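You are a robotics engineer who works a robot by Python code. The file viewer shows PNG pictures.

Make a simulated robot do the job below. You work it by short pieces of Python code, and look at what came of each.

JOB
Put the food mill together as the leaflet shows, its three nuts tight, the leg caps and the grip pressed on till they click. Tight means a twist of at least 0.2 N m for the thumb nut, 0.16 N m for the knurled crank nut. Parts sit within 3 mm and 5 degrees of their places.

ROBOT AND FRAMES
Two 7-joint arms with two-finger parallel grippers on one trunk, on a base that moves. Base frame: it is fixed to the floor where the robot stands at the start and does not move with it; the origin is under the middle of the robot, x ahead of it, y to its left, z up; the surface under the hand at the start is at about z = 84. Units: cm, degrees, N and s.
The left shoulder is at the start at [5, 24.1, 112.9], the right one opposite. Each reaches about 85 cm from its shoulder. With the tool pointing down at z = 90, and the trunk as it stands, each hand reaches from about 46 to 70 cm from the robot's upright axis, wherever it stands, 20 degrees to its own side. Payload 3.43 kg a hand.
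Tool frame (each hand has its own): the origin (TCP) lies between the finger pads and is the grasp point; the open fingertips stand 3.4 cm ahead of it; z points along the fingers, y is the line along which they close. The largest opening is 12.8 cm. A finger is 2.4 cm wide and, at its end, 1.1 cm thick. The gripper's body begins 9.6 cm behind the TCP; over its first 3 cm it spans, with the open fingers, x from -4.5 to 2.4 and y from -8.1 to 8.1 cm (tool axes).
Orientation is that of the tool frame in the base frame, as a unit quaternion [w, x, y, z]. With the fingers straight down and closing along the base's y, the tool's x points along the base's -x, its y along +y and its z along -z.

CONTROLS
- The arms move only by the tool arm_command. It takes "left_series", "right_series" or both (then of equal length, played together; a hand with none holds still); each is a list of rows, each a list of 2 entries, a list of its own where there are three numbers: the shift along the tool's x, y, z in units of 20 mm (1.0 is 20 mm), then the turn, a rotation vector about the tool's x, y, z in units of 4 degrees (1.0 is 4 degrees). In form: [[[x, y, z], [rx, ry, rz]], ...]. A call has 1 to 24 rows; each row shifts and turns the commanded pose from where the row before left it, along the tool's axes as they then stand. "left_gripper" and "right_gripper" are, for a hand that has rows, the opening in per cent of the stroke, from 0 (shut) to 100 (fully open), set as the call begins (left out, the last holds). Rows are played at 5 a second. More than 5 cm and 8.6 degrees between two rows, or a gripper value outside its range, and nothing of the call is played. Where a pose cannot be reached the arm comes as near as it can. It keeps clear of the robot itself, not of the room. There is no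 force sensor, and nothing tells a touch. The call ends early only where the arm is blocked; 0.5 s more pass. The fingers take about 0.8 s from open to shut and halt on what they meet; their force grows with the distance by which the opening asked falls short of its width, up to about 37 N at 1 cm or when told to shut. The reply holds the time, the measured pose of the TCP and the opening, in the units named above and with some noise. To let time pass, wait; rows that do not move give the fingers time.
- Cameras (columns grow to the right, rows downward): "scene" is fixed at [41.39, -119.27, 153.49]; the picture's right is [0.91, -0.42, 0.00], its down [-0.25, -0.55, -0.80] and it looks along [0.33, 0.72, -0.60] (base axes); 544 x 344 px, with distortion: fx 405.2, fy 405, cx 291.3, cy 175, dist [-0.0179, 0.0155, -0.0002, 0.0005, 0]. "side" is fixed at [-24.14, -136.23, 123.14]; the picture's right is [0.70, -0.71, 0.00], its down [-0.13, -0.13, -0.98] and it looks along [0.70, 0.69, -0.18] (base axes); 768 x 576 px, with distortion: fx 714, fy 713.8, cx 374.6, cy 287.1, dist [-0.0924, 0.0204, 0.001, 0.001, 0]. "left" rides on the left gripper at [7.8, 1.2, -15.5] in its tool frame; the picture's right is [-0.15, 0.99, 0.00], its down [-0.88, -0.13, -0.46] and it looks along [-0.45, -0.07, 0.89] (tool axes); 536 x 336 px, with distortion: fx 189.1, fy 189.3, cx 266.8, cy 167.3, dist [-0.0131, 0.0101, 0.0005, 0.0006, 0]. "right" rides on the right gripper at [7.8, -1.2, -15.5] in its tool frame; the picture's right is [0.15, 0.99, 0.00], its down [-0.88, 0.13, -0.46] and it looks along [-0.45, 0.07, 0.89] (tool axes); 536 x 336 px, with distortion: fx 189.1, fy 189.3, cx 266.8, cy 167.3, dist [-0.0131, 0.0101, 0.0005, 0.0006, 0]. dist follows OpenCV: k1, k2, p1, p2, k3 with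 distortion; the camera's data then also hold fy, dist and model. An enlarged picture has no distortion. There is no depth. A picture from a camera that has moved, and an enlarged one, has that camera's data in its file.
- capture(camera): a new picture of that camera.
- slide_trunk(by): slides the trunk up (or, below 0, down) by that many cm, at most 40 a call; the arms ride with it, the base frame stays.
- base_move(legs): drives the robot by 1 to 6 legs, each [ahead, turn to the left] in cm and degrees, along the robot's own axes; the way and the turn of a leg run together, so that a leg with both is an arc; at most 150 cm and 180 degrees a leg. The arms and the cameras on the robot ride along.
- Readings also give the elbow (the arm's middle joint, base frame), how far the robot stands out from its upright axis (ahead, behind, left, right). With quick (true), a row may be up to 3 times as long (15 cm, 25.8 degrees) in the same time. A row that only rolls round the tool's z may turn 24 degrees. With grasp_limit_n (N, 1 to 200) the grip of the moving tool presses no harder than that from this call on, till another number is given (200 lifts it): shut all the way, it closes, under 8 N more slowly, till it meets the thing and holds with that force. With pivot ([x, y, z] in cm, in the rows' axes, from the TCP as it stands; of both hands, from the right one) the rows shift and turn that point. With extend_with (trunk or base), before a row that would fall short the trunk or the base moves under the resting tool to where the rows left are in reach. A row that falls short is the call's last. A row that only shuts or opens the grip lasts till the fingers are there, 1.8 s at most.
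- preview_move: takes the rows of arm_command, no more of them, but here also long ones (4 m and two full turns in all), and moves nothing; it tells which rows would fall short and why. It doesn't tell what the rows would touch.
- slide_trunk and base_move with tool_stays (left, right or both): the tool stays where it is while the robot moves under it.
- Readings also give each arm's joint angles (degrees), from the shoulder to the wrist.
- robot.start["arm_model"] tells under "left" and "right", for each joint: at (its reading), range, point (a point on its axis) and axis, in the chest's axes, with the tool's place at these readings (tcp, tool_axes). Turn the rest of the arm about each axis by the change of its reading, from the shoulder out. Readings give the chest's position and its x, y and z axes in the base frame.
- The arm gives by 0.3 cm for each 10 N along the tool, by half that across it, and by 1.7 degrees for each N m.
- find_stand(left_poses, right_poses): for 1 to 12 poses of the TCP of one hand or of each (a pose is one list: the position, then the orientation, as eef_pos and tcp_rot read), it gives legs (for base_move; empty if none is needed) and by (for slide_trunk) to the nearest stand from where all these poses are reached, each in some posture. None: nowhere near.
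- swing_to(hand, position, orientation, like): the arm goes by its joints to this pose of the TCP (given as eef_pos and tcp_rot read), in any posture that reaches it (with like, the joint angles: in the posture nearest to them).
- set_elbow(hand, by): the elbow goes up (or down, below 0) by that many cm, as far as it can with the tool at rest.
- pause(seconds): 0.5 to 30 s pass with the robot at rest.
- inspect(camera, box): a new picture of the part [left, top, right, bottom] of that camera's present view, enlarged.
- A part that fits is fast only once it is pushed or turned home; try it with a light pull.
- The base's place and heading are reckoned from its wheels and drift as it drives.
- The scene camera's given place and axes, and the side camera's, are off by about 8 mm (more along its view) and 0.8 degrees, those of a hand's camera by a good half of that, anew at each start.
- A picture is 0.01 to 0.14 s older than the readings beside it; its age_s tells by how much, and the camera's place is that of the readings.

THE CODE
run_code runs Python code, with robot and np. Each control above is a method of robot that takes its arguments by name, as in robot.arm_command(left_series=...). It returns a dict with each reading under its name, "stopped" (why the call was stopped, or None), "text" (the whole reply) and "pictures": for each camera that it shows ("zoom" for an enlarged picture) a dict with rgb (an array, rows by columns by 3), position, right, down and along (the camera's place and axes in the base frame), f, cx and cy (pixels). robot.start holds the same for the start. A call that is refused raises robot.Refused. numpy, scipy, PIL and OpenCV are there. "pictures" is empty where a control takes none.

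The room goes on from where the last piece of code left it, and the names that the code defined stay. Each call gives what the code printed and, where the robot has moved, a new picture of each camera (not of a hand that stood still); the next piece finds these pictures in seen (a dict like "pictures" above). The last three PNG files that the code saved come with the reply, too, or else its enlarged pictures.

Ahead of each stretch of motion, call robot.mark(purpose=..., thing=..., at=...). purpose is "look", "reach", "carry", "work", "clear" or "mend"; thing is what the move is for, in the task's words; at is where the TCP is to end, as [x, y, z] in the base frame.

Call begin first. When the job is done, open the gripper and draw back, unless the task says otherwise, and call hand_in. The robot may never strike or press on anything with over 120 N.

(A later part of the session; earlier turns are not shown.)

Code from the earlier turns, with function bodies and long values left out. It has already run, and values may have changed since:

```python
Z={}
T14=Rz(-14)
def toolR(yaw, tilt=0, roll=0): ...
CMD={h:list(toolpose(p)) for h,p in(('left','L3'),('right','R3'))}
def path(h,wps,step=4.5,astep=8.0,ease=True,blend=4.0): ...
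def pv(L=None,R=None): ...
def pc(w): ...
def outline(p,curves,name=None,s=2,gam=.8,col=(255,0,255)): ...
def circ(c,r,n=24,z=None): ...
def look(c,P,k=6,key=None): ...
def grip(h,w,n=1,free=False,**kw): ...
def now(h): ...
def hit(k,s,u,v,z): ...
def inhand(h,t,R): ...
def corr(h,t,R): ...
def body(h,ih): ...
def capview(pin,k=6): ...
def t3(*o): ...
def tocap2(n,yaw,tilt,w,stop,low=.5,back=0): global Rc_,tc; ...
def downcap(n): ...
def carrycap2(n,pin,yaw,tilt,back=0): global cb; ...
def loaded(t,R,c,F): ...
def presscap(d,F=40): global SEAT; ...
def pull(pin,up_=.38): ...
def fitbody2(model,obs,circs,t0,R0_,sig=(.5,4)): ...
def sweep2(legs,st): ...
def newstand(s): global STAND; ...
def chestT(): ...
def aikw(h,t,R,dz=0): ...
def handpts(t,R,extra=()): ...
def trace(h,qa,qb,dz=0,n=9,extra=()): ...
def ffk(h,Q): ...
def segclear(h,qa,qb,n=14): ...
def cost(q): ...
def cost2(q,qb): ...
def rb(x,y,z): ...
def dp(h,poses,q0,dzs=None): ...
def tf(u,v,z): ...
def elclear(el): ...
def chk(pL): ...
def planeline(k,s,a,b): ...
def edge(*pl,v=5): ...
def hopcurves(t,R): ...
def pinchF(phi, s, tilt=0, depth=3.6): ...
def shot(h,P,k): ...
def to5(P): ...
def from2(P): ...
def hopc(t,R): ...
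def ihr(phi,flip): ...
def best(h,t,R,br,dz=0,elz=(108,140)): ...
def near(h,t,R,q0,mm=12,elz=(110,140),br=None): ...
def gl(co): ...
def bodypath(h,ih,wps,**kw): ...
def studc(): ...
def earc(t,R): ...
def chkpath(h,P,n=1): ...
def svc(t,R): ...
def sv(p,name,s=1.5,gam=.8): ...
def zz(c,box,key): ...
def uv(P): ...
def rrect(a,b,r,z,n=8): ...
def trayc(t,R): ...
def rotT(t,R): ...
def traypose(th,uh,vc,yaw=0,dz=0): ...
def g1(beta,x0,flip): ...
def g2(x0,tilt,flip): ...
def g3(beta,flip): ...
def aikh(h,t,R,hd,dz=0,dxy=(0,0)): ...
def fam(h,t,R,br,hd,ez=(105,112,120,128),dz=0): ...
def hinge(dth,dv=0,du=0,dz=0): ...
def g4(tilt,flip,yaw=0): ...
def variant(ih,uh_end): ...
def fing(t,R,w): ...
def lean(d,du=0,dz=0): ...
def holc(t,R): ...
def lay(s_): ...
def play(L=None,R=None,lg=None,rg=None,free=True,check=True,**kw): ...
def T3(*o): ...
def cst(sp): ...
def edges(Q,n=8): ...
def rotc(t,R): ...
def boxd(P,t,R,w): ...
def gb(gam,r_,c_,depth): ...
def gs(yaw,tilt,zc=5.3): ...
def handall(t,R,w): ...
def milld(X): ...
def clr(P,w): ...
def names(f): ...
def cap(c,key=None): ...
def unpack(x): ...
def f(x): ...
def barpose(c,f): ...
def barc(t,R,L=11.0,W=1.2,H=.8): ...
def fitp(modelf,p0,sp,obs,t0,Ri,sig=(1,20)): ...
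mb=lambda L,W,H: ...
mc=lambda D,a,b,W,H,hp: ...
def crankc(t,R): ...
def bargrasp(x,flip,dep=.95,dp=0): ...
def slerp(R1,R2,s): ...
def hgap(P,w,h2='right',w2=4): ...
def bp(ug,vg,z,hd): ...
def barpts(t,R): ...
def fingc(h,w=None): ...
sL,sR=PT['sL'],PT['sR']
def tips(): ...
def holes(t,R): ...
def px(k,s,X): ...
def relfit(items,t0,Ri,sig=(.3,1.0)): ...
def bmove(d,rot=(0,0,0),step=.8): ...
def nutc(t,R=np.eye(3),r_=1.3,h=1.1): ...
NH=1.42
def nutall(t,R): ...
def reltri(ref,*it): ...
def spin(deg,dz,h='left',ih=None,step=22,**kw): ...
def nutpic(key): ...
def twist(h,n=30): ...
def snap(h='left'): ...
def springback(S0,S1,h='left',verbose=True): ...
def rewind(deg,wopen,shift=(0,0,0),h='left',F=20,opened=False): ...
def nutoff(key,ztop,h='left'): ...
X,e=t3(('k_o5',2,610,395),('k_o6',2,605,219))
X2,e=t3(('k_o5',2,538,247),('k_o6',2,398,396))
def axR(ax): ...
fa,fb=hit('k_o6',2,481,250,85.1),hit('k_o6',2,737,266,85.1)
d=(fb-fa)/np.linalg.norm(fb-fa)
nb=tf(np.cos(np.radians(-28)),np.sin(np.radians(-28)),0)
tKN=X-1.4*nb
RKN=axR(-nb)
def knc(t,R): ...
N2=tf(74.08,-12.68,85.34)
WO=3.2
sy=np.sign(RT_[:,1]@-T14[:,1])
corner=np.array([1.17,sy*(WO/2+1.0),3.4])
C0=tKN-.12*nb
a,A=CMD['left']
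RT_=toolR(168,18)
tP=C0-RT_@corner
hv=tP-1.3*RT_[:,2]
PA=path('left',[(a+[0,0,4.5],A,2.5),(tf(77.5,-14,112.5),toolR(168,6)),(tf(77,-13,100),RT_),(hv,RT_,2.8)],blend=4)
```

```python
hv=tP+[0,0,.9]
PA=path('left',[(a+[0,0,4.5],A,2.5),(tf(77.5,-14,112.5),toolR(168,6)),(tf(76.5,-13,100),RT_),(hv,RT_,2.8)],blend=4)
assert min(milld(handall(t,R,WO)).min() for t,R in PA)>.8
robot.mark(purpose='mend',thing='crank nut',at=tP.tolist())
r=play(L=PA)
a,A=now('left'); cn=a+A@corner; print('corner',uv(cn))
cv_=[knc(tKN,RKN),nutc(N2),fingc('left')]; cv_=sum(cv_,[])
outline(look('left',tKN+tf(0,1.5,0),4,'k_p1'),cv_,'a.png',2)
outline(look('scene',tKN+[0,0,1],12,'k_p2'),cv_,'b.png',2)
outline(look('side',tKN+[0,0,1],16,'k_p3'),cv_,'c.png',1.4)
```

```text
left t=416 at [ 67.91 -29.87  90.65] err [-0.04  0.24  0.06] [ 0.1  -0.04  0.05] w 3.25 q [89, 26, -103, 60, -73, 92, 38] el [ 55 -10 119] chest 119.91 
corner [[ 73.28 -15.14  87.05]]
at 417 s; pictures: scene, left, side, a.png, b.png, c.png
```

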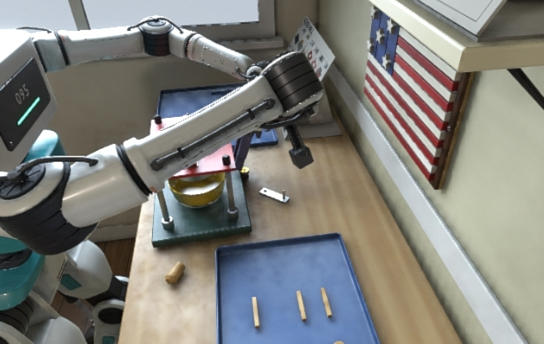

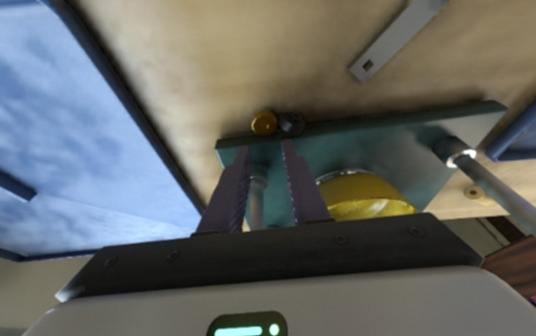

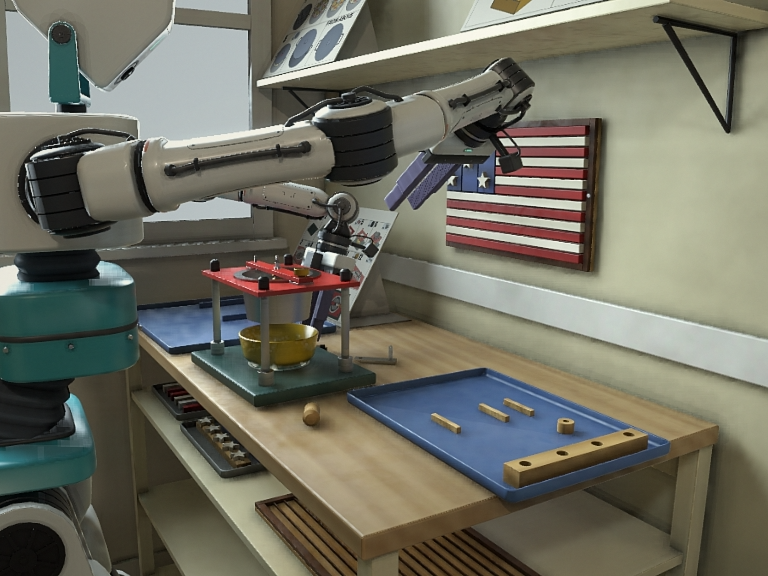

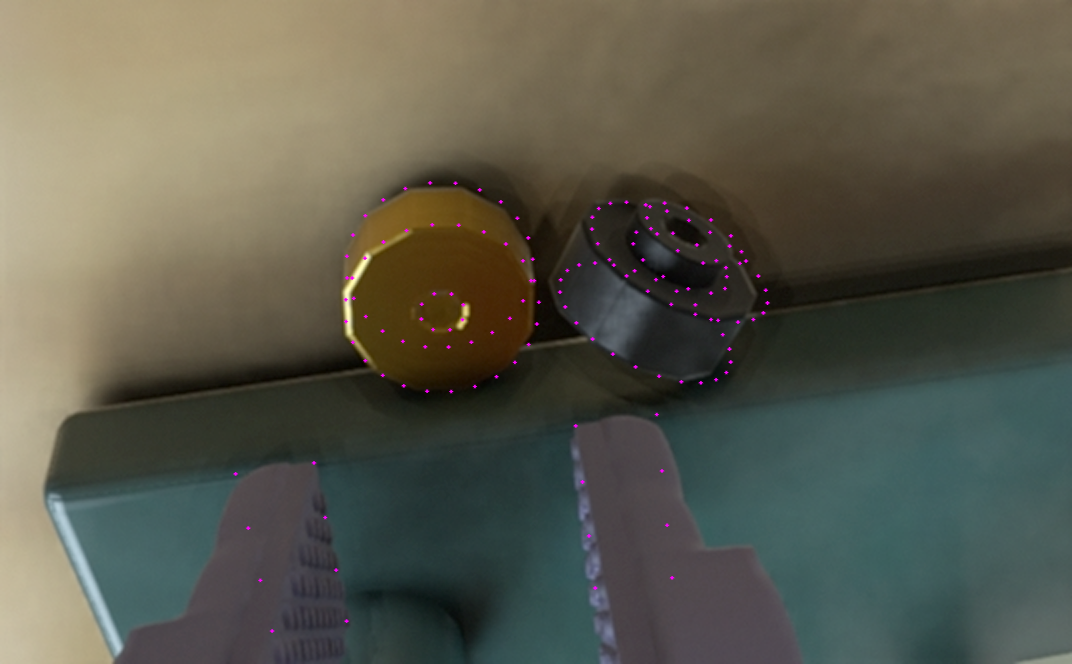

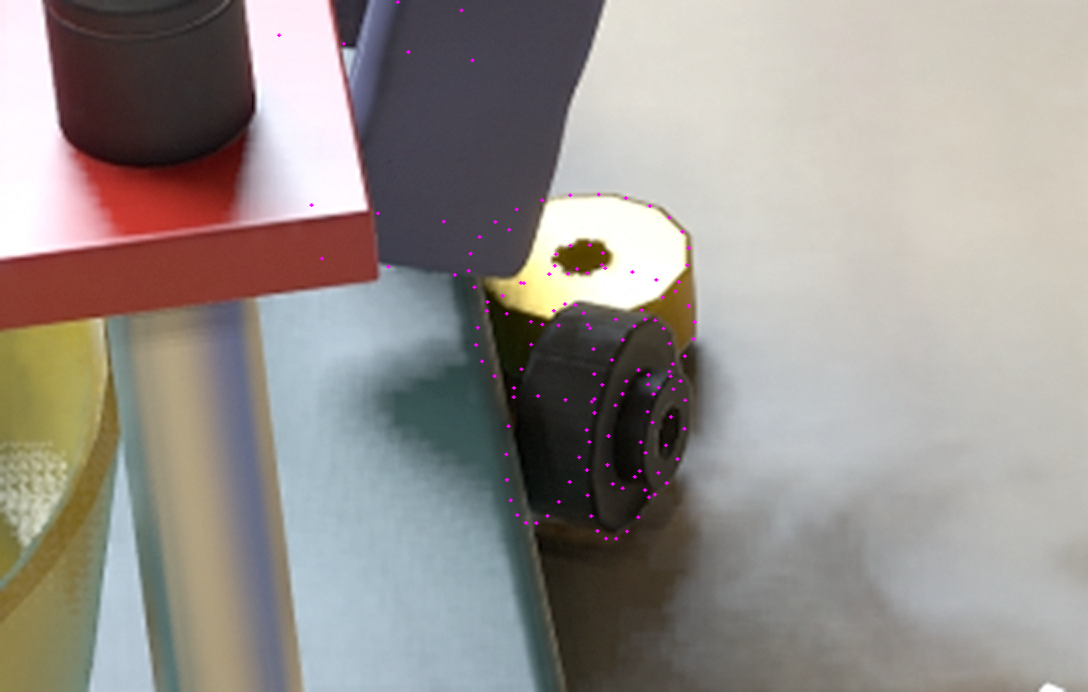

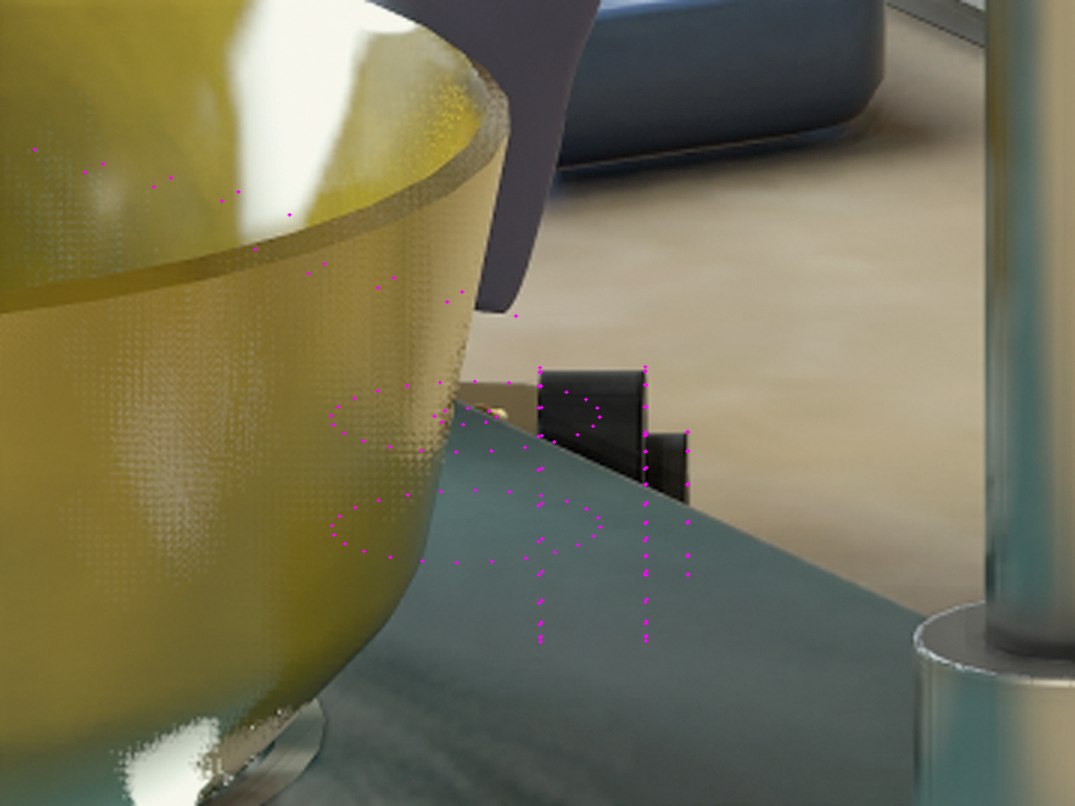

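```python
a,A=CMD['left']; s0=tf(-.09,-.17,0)
P=[(a+s0+[0,0,-.5],A),(a+s0+[0,0,-.92],A),(a+s0+[0,0,-.93]+.3*nb,A),(a+s0+[0,0,-.97]+.7*nb,A),(a+s0+[0,0,-1.]+1.1*nb,A),(a+s0+[0,0,-1.]+1.5*nb,A)]
robot.mark(purpose='mend',thing='crank nut',at=P[-1][0].tolist())
r=play(L=P,free=False)
outline(look('left',tKN+tf(1,1,0),4,'k_p4'),nutc(N2),'a.png',2)
outline(look('scene',tKN+tf(1,0,0),10,'k_p5'),nutc(N2),'b.png',2)
outline(look('side',tKN+tf(1,0,0),14,'k_p6'),[],'c.png',1.4)
```

```text
left t=418 at [ 69.03 -31.04  89.7 ] err [0.11 0.12 0.08] [0.05 0.01 0.04] w 3.25 q [88, 22, -103, 53, -73, 93, 35] el [ 55 -12 118] chest 119.91
at 418 s; pictures: scene, left, side, a.png, b.png, c.png
```

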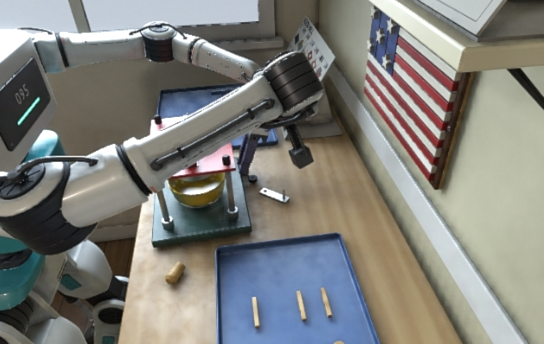

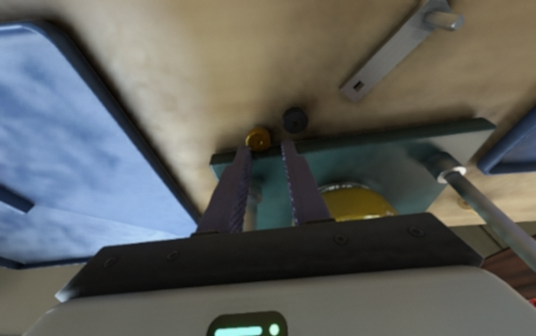

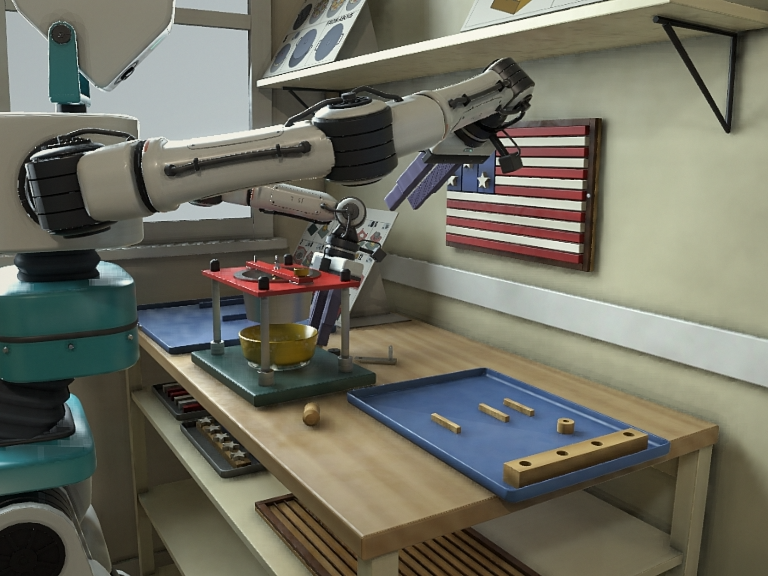

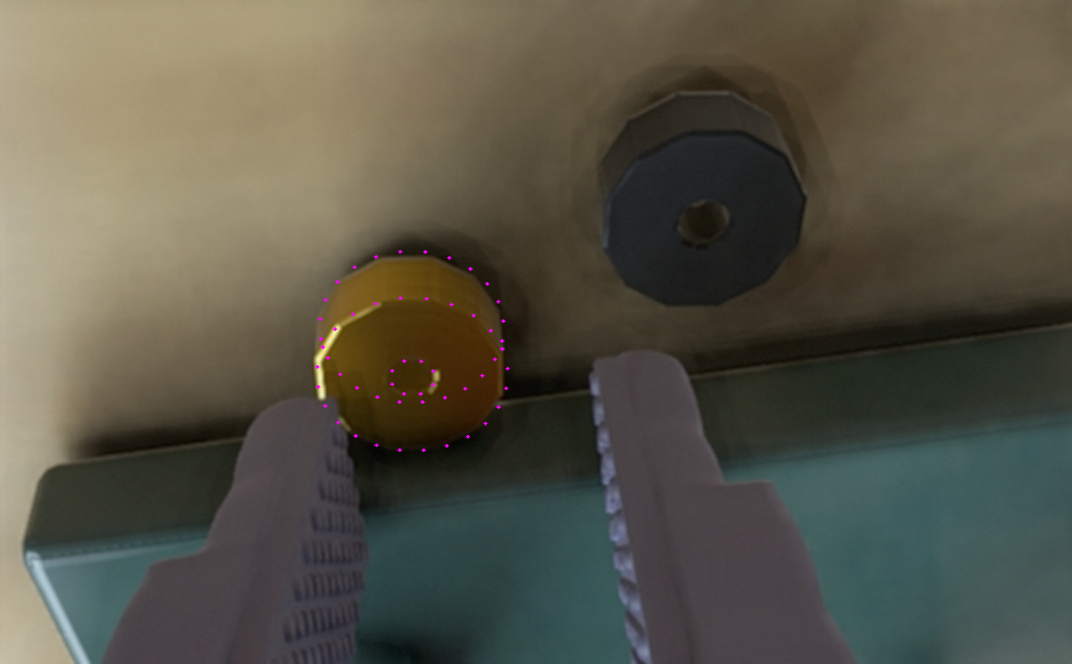

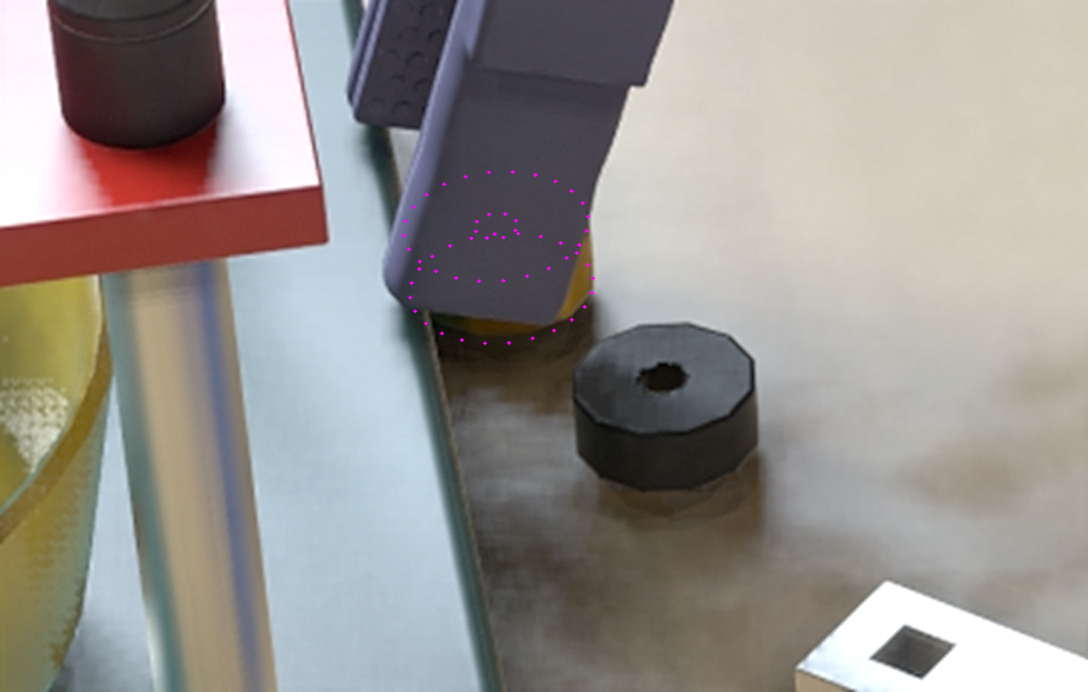

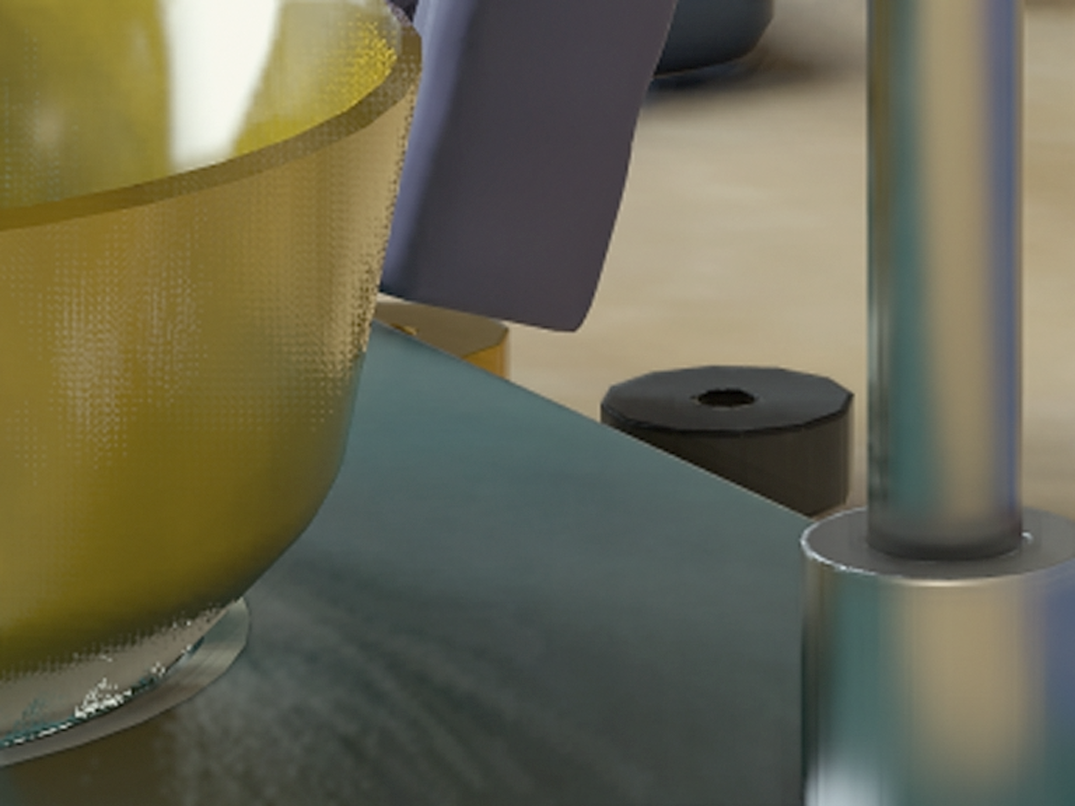

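```python
KN,e=t3(('k_p4',2,704,222),('k_p5',2,662,377),('k_p6',1.4,727,398)); print(uv(KN),e, uv(hit('k_p4',2,704,222,85.34)),uv(hit('k_p4',2,412,378,85.34)))
KN=hit('k_p4',2,704,222,85.34); N2=hit('k_p4',2,412,378,85.34)
RT2=toolR(168,8)
tip=N2+tf(.2,.06,0); tip[2]=84.42
tN2=tip-3.4*RT2[:,2]
def tipc(t,R,w): return np.array([[x,s*(w/2+y),3.4] for x in np.linspace(-1.2,1.2,7) for s in(-1,1) for y in(0,.55,1.15)])@R.T+t
Tq=tipc(tN2,RT2,3.0); print('to crank nut',np.linalg.norm((Tq-KN)[:,:2],axis=1).min()-1.3,'min u',uv(Tq)[:,0].min(),'low',Tq[:,2].min(),'body',milld(handall(tN2,RT2,3)[72:]).min())
```

```text
[[ 76.   -16.65  85.36]] 0.015793903456137667 [[ 75.99 -16.66  85.34]] [[ 74.07 -12.68  85.34]]
to crank nut 0.20177182668517046 min u 72.99 low 84.25299227884793 body 1.7936277914719552
at 418 s; pictures: none, as the robot has not moved
```

```python
robot.mark(purpose='reach',thing='thumb nut',at=tN2.tolist())
t,R=corr('left',tN2+[0,0,1.7],RT2)
PA=path('left',[(t,R,1.0)],astep=4); print([milld(handall(*p,3.1)).min().round(2) for p in PA])
r=play(L=PA,lg=pc(2.95),free=False)
a,A=now('left'); print(uv(a+3.4*A[:,2]),uv(tip))
outline(look('left',N2,4,'k_p7'),nutc(N2)+nutc(KN)+[tipc(tN2,RT2,2.95)],'a.png',2)
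outline(look('scene',N2+[0,0,.5],12,'k_p8'),nutc(N2)+fingc('left'),'b.png',2)
```

```text
[0.4, 0.21, 0.19, 0.31]
left t=419 at [ 69.4  -30.38  89.43] err [0.04 0.04 0.02] [-0.04 -0.18 -0.02] w 2.95 q [92, 30, -106, 70, -78, 82, 43] el [ 55  -8 120] chest 119.69 
[[ 74.23 -12.71  86.06]] [[ 74.27 -12.62  84.42]]
at 419 s; pictures: scene, left, side, a.png, b.png
```

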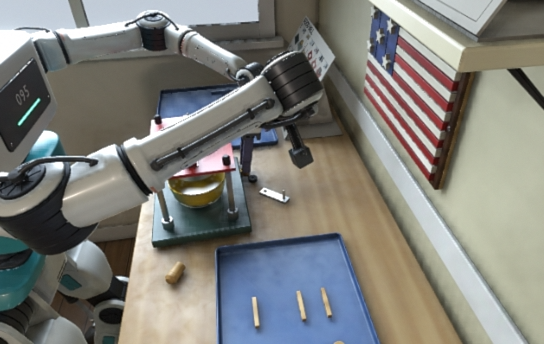

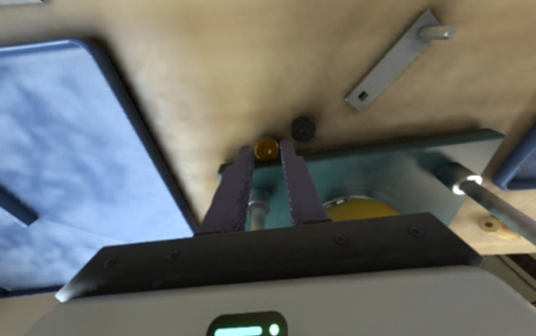

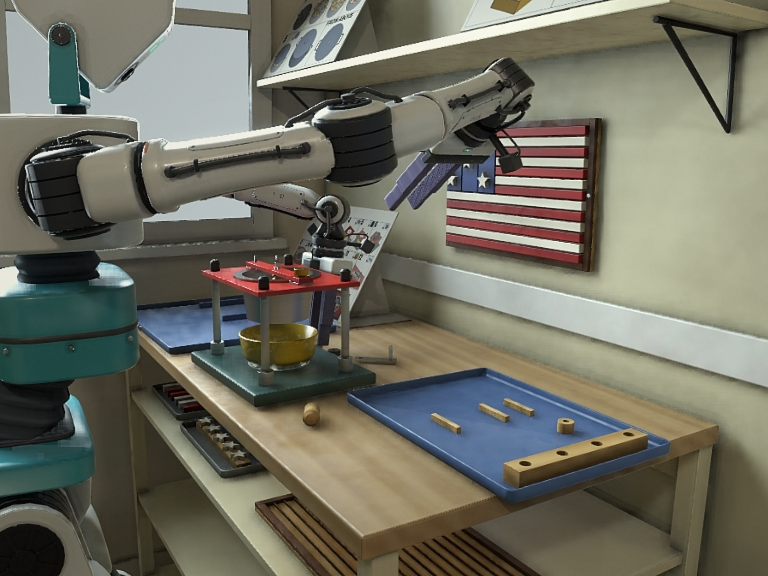

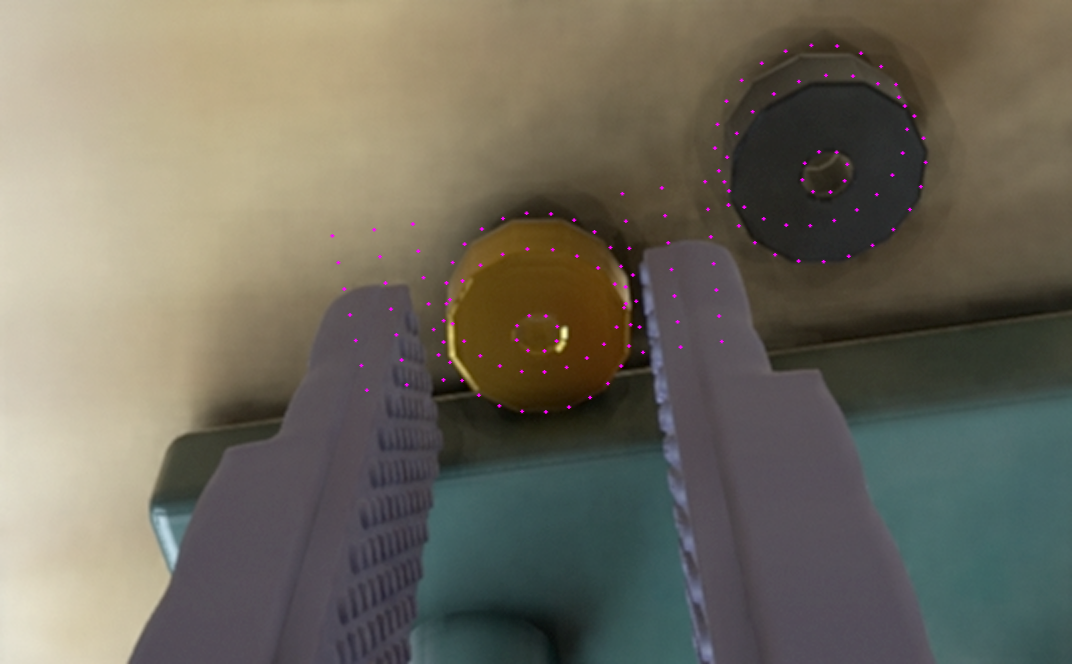

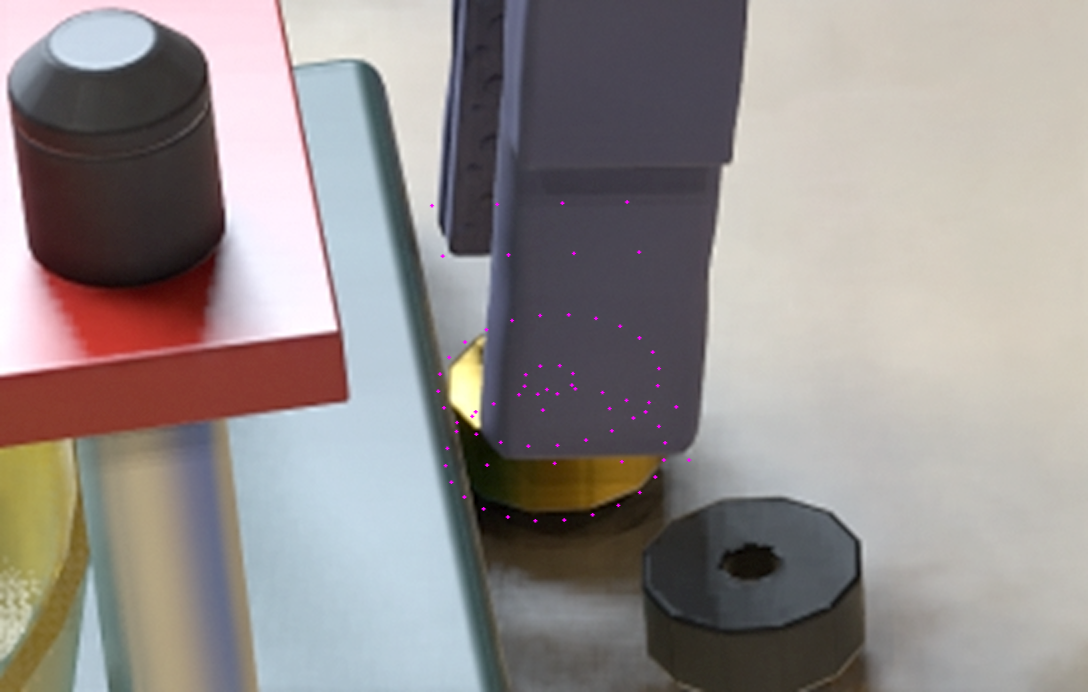

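```python
a,A=CMD['left']
r=play(L=path('left',[(a+tf(0,.02,-1.63),A,.8)]),free=False)
r=grip('left',0,n=2,grasp_limit_n=24)
a,A=now('left'); print(uv(a+3.4*A[:,2]))
outline(look('left',N2,6,'k_q1'),nutc(N2)+nutc(KN),'a.png',2)
outline(look('scene',N2+[0,0,.5],12,'k_q2'),nutc(N2)+fingc('left'),'b.png',2)
```

```text
left t=420 at [ 69.36 -30.34  87.84] err [-0.01  0.07  0.06] [ 0.04  0.   -0.01] w 2.95 q [90, 29, -107, 68, -78, 80, 42] el [ 55  -8 119] chest 119.69 
left t=421 at [ 69.35 -30.32  87.83] err [-0.02  0.08  0.05] [0.05 0.01 0.03] w 2.49 q [90, 29, -107, 68, -78, 80, 42] el [ 55  -8 119] chest 119.69 
[[ 74.16 -12.66  84.46]]
at 421 s; pictures: scene, left, side, a.png, b.png
```

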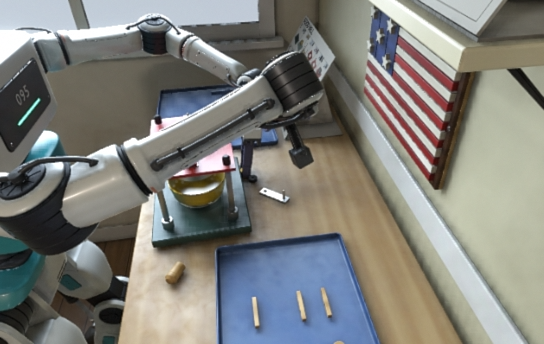

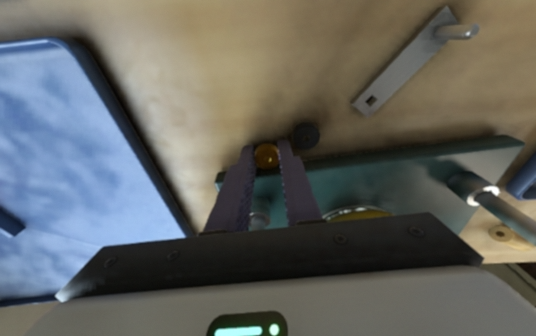

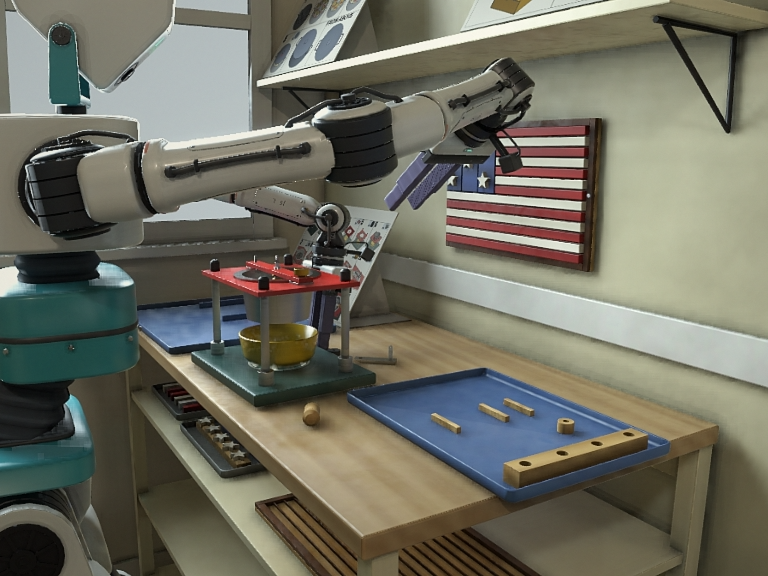

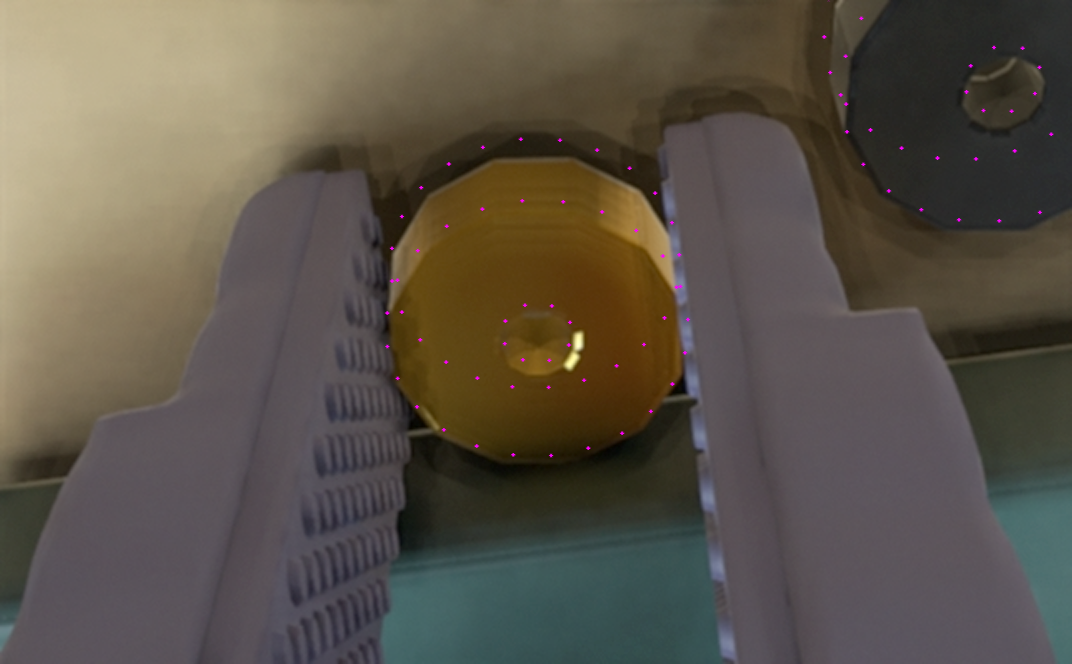

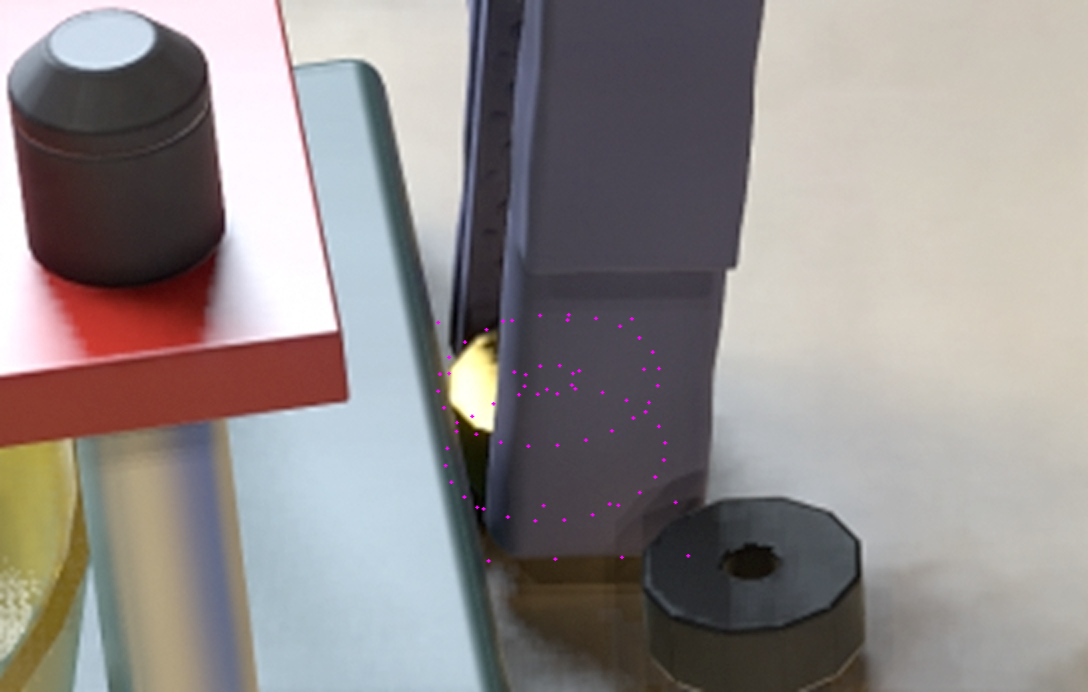

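```python
Nh=hit('k_q1',2,537,343,85.34); ihN=inhand('left',Nh,np.eye(3)); print(ihN[0])
a,A=CMD['left']; th=np.r_[sL[:2],sL[2]+.4+NH]-A@ihN[0]
PA=path('left',[(a+tf(.15,.05,1.2),A,1.0),(a+tf(1.6,0,5),A,3),(np.r_[(a+tf(1.8,0,0))[:2],112.3],A),(th+[0,0,3],A),(th,A,1.8)],blend=3)
chkpath('left',PA,3); clr(PA,2.5)
assert min(milld(handall(t,R,2.5)).min() for t,R in PA[3:])>.9
robot.mark(purpose='carry',thing='thumb nut',at=(th-[0,0,1.4]).tolist())
r=play(L=PA)
tn,Rn_=body('left',ihN); print(tn-sL,Rn_[:,2])
outline(look('left',tn,6,'k_q3'),nutall(tn,Rn_)+[circ(sL,.3,10)],'a.png',2)
outline(look('scene',sL+[0,0,.5],14,'k_q4'),nutall(tn,Rn_)+[circ(sL,.3,10)],'b.png',2)
outline(look('side',sL+[0,0,.5],14,'k_q5'),nutall(tn,Rn_)+[circ(sL,.3,10)],'c.png',1.4)
```

```text
[-0.32 -0.    2.56]
[ 69.4 -30.4  88.3] low 84.7 ([90, 29, -106, 68, -79, 81, 43], array([ 55.,  -8., 119.]))
[ 71.  -30.8  98.7] low 95.1 ([97, 28, -99, 64, -76, 94, 41], array([ 55.,  -9., 123.]))
[ 70.7 -30.7 111.1] low 107.6 ([109, 25, -98, 57, -70, 106, 39], array([ 53., -10., 129.]))
[ 58.9 -27.8 112.1] low 108.6 ([113, 42, -93, 95, -65, 105, 61], array([ 51.,  -1., 129.]))
[ 57.  -27.3 109.1] low 105.5 ([110, 45, -93, 102, -66, 101, 65], array([ 51.,   0., 128.]))
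[ 57.  -27.3 109.1] low 105.5 ([110, 45, -93, 102, -66, 101, 65], array([ 51.,   0., 128.]))
mill gap [0.4, 1.6, 3.4, 5.0, 4.4, 4.4, 5.9, 4.8, 4.3, 4.2, 3.5, 2.2, 1.6] low 84.7
left t=424 at [ 57.05 -27.49 109.09] err [ 0.04 -0.22  0.02] [ 0.01 -0.01  0.09] w 2.46 q [113, 44, -97, 102, -65, 99, 64] el [ 51   0 129] chest 119.86 
[ 0.04 -0.22  1.84] [-0.  0.  1.]
at 424 s; pictures: scene, left, side, a.png, b.png, c.png
```

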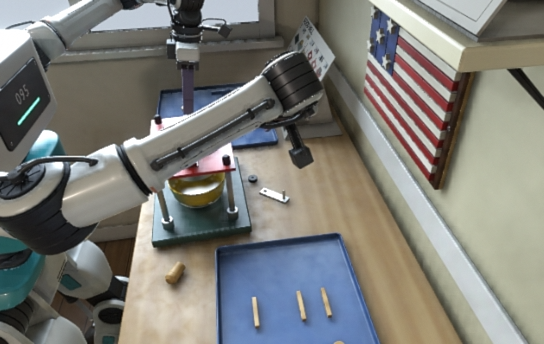

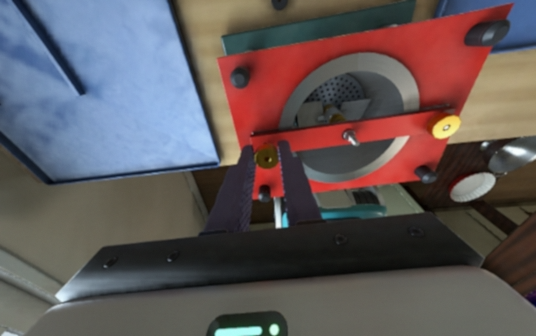

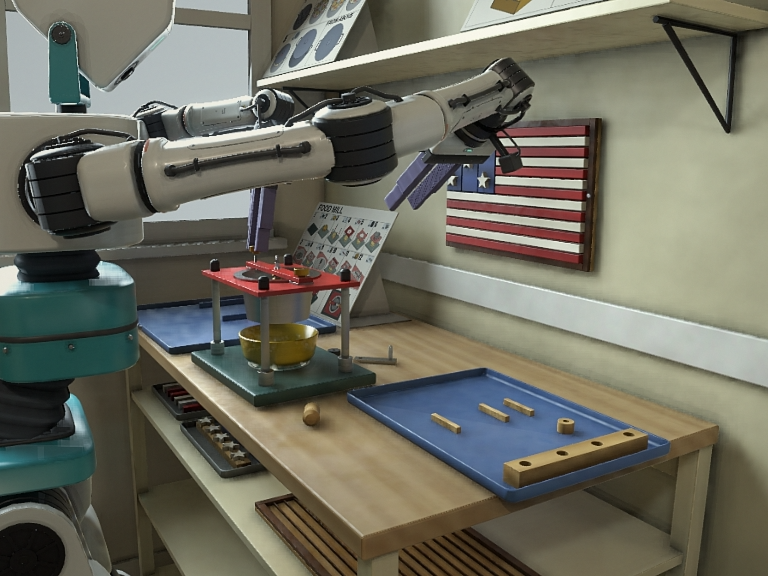

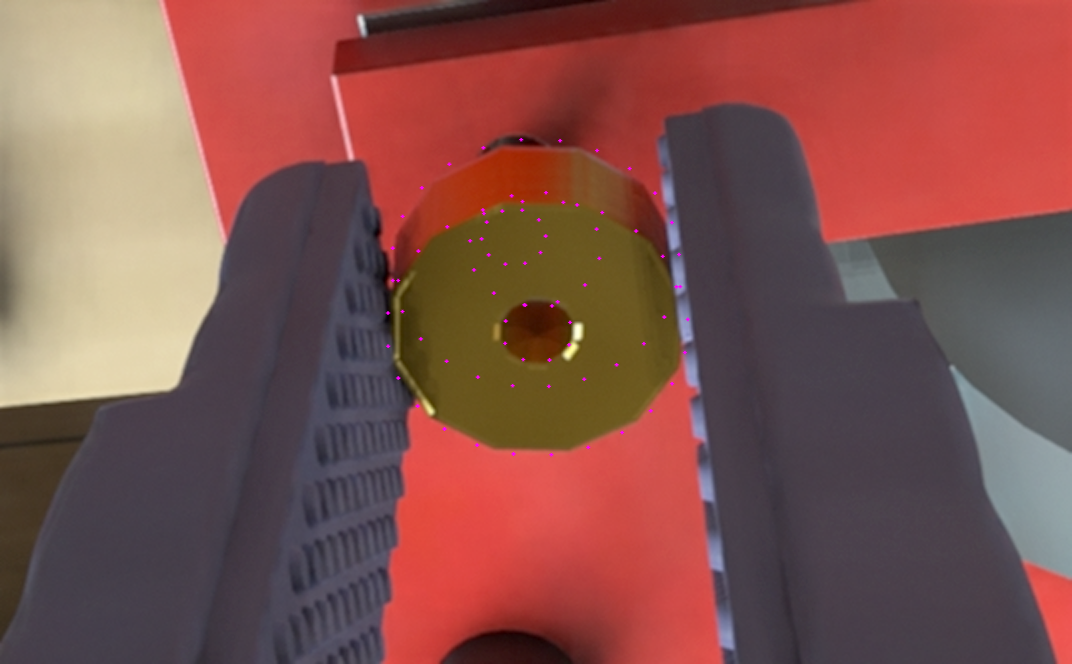

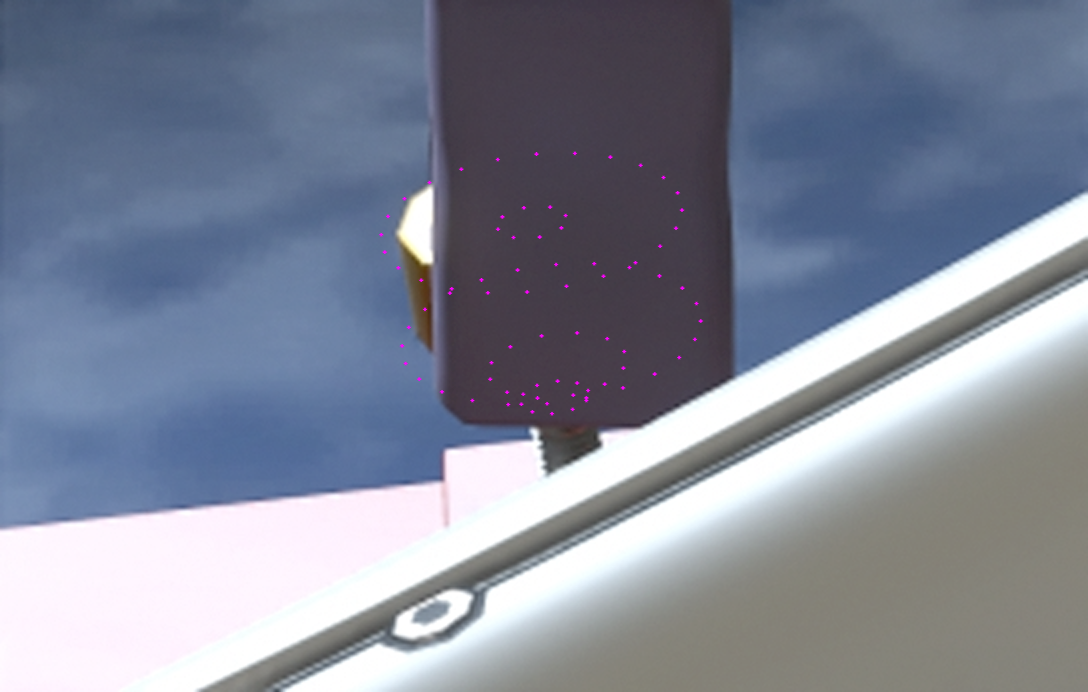

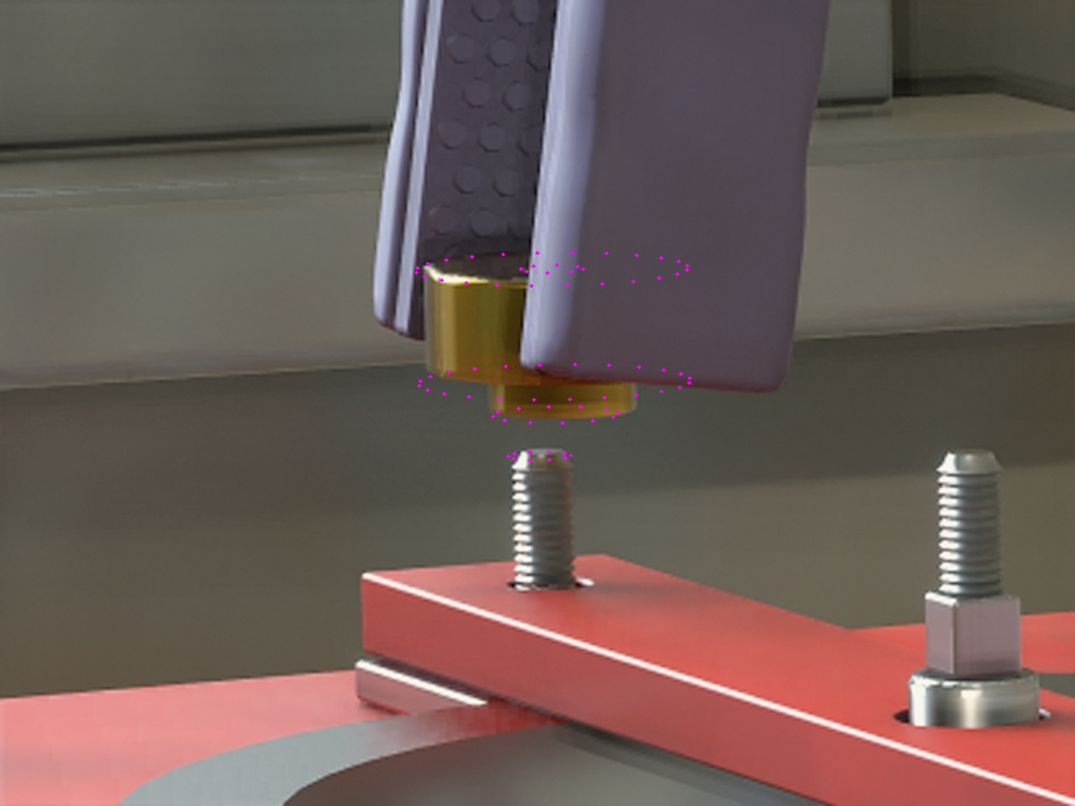

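```python
a,A=CMD['left']
r=play(L=[(a+[-.05,.25,-.2],A)],free=False)
tn,Rn_=body('left',ihN); print(tn-sL)
outline(look('left',tn,6,'k_q6'),[circ(sL,.42,16,103.45)],'a.png',2)
outline(look('right',sL+[0,0,.5],12,'k_q7'),nutall(tn,Rn_)+[circ(sL,.3,10)],'b.png',2)
sv(look('side',sL+[0,0,.5],14,'k_q8'),'c.png',1.4)
```

```text
left t=425 at [ 57.15 -27.11 108.86] err [ 0.17 -0.01 -0.02] [-0.03 -0.01  0.07] w 2.46 q [113, 45, -97, 103, -65, 99, 64] el [ 51   0 129] chest 119.85 
[0.14 0.15 1.61]
at 425 s; pictures: scene, left, side, a.png, b.png, c.png
```

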